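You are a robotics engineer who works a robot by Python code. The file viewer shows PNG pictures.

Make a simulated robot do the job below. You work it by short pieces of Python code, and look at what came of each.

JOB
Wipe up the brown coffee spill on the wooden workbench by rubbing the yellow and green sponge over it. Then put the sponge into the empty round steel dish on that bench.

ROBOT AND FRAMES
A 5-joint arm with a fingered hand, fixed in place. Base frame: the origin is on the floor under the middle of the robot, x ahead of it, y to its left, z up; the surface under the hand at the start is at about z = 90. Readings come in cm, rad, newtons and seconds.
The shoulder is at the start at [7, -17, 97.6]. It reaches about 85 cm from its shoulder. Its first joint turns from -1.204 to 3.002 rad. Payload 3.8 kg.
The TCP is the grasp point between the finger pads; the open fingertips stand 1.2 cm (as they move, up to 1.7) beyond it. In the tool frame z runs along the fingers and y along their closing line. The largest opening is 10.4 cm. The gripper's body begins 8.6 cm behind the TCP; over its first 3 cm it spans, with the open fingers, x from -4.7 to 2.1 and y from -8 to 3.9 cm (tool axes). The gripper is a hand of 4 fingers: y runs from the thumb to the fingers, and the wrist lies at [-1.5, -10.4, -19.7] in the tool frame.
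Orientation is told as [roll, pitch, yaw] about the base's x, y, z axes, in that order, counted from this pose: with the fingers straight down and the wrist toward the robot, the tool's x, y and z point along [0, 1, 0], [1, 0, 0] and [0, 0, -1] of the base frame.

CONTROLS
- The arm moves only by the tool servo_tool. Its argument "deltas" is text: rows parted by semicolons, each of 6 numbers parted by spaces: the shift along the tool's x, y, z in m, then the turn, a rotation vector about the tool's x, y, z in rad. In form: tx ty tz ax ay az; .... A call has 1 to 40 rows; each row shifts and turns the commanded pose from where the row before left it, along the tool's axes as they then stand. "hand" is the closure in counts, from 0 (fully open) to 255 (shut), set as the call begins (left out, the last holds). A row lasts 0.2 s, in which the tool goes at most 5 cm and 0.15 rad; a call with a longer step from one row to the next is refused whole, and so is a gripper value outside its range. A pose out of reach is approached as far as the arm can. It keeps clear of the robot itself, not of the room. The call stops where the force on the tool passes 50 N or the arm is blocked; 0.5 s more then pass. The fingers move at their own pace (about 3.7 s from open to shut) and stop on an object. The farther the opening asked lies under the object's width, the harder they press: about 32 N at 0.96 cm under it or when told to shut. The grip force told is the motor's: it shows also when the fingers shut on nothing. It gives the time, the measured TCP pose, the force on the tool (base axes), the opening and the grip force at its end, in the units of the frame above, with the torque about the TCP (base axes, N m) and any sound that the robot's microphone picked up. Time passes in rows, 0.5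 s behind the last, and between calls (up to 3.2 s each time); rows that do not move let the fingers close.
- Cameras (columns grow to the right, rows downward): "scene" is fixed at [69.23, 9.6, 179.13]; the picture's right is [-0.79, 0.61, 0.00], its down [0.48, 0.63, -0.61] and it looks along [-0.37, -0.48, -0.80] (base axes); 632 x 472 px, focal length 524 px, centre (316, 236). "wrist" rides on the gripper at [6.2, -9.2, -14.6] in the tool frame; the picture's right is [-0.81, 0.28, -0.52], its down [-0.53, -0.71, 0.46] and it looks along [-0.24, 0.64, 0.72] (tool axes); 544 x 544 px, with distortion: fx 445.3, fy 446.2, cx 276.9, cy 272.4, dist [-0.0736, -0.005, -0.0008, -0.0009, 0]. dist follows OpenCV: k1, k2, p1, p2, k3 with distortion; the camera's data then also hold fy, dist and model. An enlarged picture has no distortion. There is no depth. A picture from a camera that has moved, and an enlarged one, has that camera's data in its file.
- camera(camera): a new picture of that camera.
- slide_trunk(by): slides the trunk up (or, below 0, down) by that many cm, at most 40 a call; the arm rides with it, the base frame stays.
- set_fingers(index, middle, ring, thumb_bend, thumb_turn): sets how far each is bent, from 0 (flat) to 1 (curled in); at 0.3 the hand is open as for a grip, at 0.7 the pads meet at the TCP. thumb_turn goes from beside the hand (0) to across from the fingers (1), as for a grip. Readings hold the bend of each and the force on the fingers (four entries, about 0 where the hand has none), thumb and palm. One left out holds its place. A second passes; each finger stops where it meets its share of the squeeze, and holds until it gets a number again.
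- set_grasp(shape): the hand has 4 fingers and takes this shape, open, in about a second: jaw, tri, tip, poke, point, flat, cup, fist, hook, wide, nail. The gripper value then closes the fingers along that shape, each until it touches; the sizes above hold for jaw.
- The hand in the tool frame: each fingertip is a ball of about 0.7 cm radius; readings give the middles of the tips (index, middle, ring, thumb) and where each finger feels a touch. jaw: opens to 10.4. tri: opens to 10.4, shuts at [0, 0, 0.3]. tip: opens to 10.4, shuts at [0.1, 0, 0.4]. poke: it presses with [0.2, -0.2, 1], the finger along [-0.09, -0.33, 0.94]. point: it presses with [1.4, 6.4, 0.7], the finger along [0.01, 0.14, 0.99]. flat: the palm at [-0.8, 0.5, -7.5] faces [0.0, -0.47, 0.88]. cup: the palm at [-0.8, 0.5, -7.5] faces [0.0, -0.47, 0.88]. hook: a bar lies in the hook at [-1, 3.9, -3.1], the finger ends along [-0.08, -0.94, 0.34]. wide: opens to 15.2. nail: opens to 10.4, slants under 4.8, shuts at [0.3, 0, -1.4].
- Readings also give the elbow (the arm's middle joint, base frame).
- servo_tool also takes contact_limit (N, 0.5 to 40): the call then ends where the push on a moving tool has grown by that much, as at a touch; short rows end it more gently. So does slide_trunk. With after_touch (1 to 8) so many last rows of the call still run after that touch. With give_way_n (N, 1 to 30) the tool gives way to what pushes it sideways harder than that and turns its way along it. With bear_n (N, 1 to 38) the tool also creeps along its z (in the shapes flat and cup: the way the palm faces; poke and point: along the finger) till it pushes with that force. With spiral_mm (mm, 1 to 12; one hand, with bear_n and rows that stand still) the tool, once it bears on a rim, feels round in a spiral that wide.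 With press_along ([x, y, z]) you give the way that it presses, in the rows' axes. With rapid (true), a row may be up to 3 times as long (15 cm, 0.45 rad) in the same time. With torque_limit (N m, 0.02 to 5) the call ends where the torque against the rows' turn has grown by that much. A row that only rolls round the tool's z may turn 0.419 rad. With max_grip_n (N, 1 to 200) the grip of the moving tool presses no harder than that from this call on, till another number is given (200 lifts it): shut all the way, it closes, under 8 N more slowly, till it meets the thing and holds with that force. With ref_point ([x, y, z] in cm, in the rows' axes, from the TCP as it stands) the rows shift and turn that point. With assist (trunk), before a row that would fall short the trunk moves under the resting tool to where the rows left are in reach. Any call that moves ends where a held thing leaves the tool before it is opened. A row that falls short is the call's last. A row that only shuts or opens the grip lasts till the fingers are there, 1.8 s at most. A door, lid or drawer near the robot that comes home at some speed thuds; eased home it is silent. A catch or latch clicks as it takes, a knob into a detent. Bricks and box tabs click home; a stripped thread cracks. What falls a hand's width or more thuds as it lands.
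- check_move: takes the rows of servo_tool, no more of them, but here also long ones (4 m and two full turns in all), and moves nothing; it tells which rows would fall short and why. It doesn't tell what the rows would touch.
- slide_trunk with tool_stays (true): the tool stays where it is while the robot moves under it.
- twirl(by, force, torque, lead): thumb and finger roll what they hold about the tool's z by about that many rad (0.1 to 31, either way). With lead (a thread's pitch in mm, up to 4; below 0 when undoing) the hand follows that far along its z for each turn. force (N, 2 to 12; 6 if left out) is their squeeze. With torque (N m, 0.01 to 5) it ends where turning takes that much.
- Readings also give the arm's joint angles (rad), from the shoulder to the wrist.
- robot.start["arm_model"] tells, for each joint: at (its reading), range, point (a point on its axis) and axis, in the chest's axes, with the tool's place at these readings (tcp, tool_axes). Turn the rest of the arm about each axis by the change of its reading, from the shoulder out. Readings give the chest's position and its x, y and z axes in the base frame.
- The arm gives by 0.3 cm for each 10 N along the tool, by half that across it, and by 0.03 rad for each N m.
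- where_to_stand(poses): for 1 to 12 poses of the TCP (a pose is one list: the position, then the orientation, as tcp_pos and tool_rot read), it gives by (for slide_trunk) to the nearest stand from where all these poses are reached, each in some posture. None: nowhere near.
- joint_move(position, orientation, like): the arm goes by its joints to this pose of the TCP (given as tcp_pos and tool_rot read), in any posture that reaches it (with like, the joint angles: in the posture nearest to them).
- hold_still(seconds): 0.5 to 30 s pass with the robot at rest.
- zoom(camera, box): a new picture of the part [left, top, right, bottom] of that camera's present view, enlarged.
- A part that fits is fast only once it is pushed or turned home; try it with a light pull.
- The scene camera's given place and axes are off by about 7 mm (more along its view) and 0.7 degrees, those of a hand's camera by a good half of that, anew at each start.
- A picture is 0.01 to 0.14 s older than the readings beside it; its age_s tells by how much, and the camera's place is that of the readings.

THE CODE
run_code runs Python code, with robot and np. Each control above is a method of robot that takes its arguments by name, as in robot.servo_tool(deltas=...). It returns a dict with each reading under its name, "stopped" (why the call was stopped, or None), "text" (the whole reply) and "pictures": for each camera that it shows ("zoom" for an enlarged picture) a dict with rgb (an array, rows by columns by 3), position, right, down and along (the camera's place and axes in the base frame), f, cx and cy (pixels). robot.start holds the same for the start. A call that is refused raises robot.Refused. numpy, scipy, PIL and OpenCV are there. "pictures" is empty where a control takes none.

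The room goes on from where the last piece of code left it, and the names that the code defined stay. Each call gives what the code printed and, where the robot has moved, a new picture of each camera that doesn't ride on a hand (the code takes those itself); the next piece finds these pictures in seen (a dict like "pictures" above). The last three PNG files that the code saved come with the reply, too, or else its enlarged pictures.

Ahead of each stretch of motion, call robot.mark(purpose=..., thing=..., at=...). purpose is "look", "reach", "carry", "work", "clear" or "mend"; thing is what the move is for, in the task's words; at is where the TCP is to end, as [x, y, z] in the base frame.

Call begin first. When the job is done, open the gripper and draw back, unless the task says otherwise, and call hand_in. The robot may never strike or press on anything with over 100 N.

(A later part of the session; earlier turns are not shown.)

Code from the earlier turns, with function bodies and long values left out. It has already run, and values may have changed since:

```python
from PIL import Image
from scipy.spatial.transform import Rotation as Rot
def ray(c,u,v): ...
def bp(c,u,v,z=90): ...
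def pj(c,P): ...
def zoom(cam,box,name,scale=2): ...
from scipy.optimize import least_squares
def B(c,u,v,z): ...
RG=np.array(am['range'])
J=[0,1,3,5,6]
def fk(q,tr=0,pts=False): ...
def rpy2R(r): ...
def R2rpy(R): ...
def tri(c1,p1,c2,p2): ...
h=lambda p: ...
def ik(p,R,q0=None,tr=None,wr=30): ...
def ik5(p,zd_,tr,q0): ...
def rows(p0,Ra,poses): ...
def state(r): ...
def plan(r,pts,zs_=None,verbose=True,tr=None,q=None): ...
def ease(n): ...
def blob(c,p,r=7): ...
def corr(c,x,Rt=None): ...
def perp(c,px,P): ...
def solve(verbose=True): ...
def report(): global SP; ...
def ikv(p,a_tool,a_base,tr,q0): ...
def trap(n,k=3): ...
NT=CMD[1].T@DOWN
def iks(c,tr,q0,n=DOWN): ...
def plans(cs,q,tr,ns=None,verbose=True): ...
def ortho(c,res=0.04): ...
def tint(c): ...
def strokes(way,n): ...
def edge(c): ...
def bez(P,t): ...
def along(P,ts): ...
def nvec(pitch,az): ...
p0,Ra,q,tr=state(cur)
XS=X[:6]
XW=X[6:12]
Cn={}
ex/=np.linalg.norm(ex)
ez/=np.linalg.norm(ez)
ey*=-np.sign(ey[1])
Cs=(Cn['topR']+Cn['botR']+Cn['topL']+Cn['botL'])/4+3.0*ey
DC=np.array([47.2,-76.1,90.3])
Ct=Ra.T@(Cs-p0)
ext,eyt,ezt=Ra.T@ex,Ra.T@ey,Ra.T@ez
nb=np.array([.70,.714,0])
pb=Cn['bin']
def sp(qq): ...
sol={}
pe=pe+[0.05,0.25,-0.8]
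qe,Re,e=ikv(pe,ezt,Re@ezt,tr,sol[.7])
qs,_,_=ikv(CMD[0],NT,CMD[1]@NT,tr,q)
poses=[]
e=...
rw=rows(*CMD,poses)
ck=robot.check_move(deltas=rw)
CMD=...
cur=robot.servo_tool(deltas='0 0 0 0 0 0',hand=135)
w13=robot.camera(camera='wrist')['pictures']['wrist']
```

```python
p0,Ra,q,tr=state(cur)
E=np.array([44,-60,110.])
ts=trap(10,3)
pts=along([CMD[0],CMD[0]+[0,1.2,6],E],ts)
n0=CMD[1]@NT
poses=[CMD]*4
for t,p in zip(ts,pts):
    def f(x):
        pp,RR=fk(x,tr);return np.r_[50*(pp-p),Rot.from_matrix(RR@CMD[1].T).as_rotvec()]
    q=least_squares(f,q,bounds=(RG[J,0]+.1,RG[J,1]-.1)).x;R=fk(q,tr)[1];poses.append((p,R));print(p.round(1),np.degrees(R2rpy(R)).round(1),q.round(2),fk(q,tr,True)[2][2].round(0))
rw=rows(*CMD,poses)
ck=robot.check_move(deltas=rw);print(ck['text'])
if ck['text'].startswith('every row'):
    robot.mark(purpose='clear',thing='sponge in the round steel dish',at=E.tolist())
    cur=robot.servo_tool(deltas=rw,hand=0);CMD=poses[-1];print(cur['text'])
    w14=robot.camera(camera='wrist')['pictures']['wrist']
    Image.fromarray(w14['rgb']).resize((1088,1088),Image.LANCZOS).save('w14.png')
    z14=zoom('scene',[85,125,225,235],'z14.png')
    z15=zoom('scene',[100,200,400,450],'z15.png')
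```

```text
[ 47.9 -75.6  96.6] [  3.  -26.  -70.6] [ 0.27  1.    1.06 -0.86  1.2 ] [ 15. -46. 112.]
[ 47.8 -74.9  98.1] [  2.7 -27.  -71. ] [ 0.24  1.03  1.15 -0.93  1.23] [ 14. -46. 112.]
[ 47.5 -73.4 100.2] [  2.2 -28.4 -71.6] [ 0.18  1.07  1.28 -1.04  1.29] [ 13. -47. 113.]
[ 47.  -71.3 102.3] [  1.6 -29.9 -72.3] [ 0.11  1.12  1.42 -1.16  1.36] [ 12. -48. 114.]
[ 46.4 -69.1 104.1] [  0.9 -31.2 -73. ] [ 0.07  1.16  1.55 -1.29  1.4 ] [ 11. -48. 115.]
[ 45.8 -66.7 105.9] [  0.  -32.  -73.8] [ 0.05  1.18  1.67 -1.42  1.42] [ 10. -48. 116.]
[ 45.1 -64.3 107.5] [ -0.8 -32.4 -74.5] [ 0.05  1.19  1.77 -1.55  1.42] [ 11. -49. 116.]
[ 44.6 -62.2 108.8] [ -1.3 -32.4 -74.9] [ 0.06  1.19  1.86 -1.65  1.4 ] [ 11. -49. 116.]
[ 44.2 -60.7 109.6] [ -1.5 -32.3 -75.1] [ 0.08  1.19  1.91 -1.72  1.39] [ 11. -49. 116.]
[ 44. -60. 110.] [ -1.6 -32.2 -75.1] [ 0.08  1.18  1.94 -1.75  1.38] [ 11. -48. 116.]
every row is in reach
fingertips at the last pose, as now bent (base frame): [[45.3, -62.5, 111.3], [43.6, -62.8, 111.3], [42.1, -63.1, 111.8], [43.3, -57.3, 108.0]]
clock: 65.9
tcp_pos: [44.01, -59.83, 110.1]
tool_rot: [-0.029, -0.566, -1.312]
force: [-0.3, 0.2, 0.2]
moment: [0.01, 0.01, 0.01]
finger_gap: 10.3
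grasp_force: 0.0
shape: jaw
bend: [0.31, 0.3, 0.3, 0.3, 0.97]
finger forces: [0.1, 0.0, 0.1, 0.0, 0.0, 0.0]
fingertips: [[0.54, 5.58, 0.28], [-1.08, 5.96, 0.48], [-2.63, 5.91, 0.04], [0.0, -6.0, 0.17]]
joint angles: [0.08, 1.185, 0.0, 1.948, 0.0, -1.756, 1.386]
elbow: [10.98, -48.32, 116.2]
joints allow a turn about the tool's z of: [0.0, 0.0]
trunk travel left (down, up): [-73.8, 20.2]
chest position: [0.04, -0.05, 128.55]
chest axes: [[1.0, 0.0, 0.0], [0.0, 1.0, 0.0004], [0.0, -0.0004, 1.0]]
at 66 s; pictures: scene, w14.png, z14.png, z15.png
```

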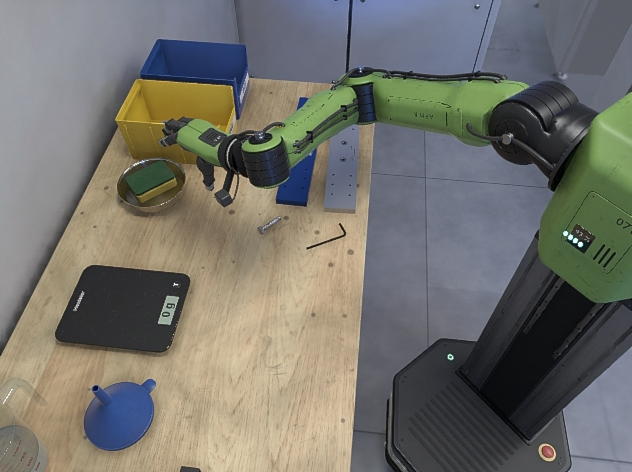

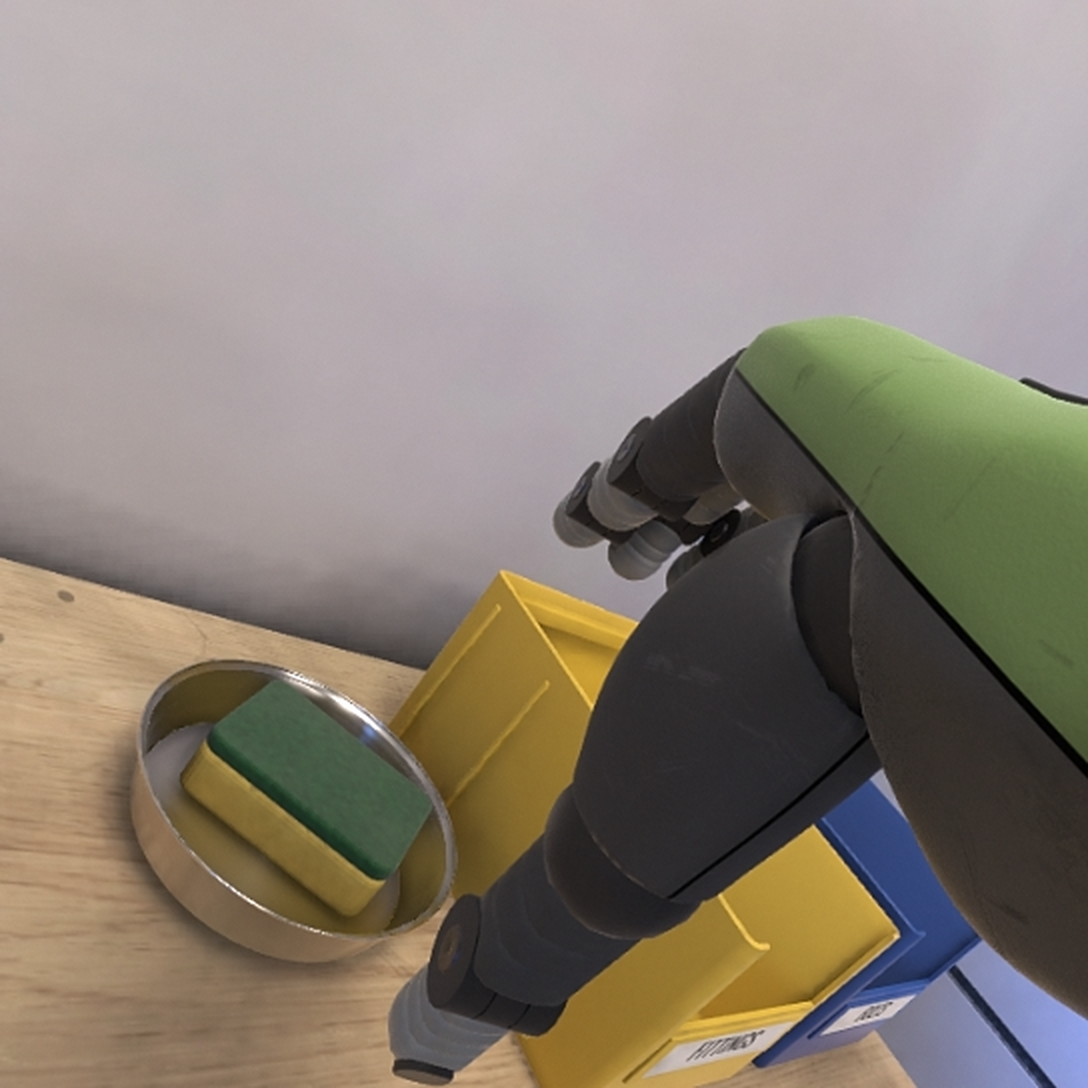

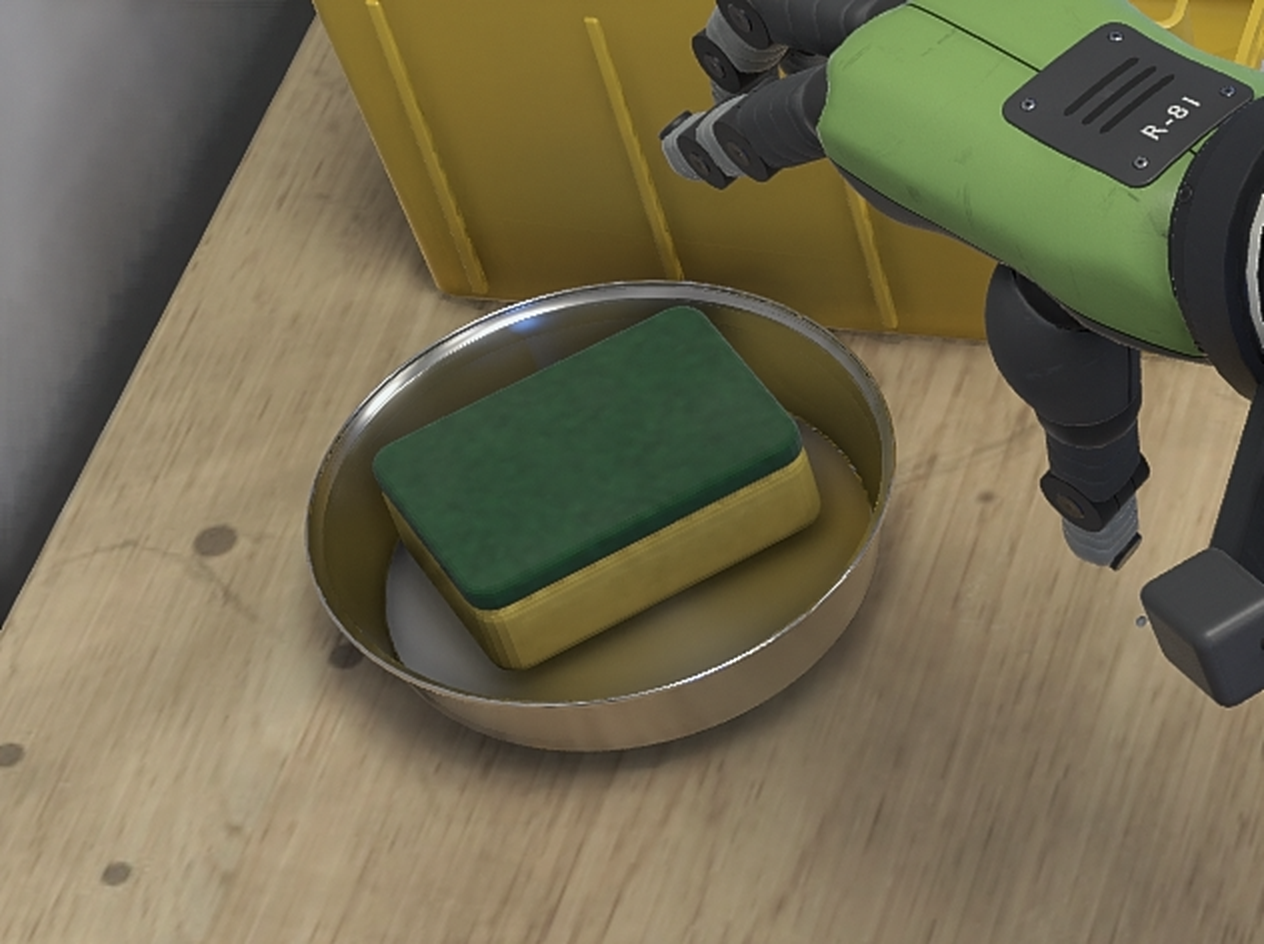

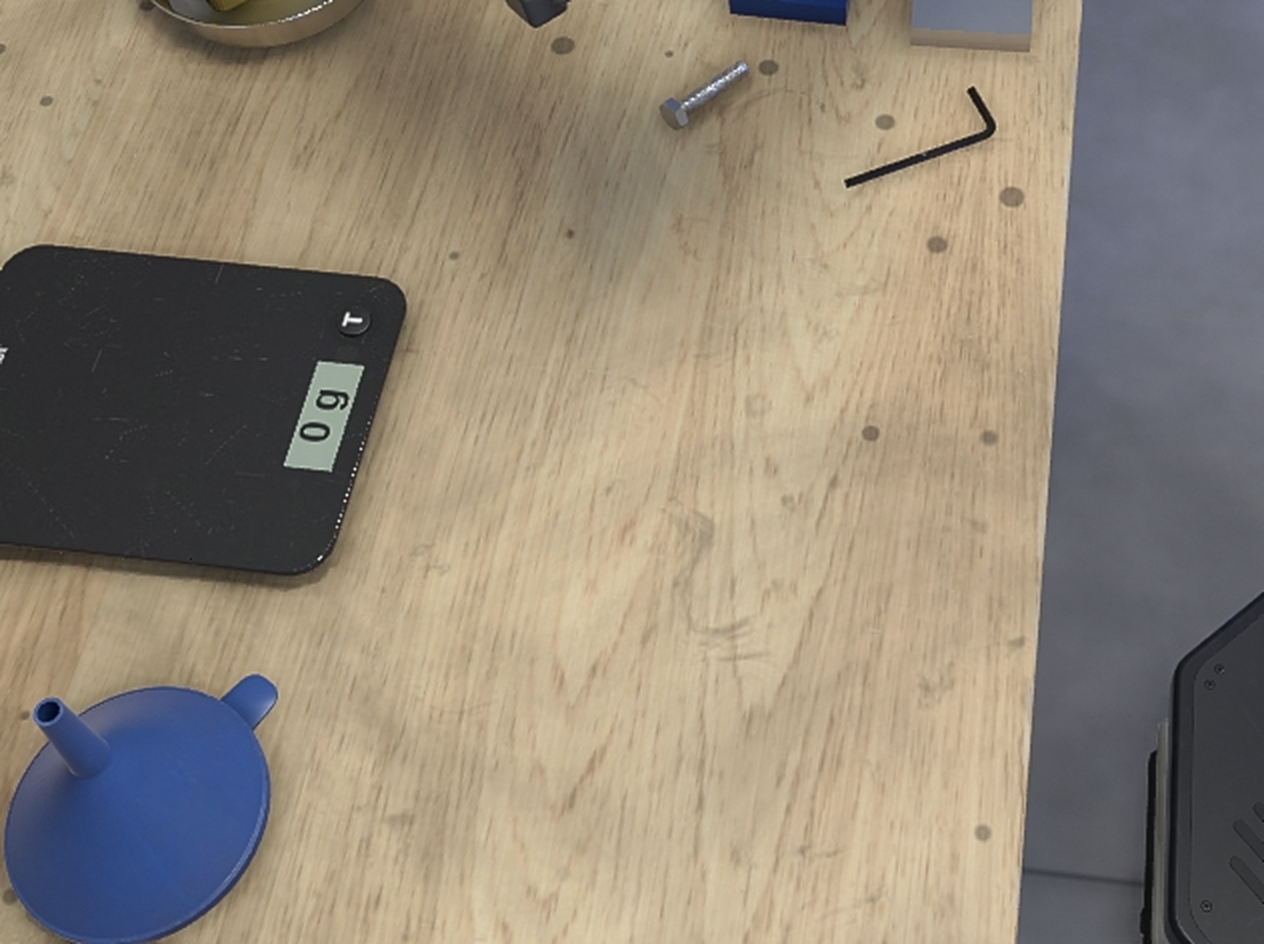

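```python
p0,Ra,q,tr=state(cur)
cw=corr(w14,XW,Ra);cz=corr(z14,XS)
for n,a,b in (('farL',(376,458),(279,680)),('nearL',(484,594),(210,732)),('nearR',(798,432),(385,868)),('farR',(688,306),(431,800)),('botL',(518,668),(182,784)),('botR',(820,512),(352,914))):
    A_,B_=tri(cz,h(a),cw,h(b));print(n,((A_+B_)/2).round(1),np.linalg.norm(A_-B_).round(2),'r',np.linalg.norm((B_-DC)[:2]).round(1))
zz=zoom('wrist',[55,315,240,500],'zz.png')
```

```text
farL [ 51.5 -80.   94.6] 0.19 r 5.8
nearL [ 51.6 -73.7  94.8] 0.04 r 5.0
nearR [ 42.7 -73.4  95.1] 0.05 r 5.2
farR [ 42.5 -79.7  94.8] 0.21 r 6.0
botL [ 51.4 -74.1  91.5] 0.16 r 4.6
botR [ 42.6 -73.8  91.9] 0.28 r 5.2
at 66 s; pictures: zz.png
```

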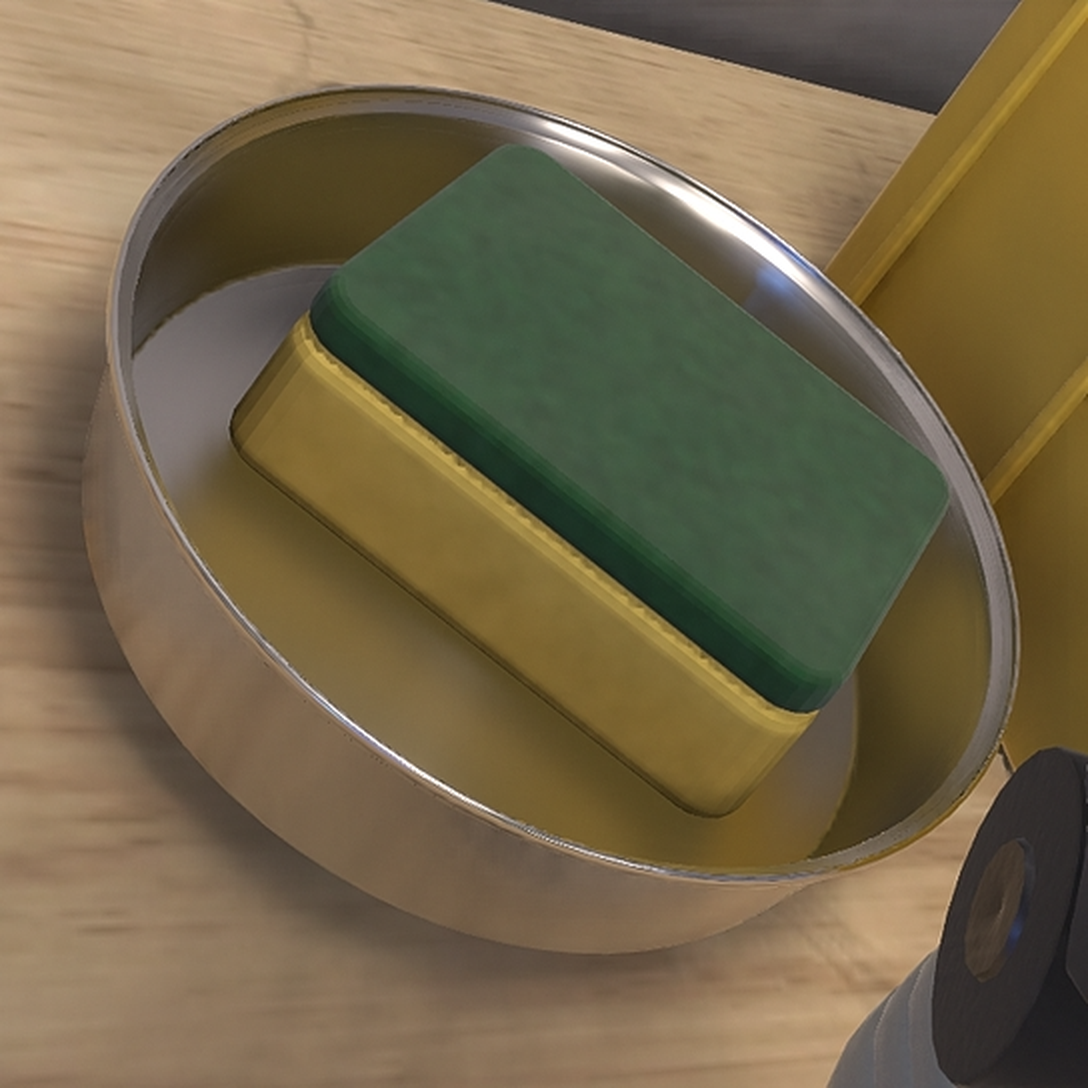

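Request:
hand_in()

```text
Handed in.
```

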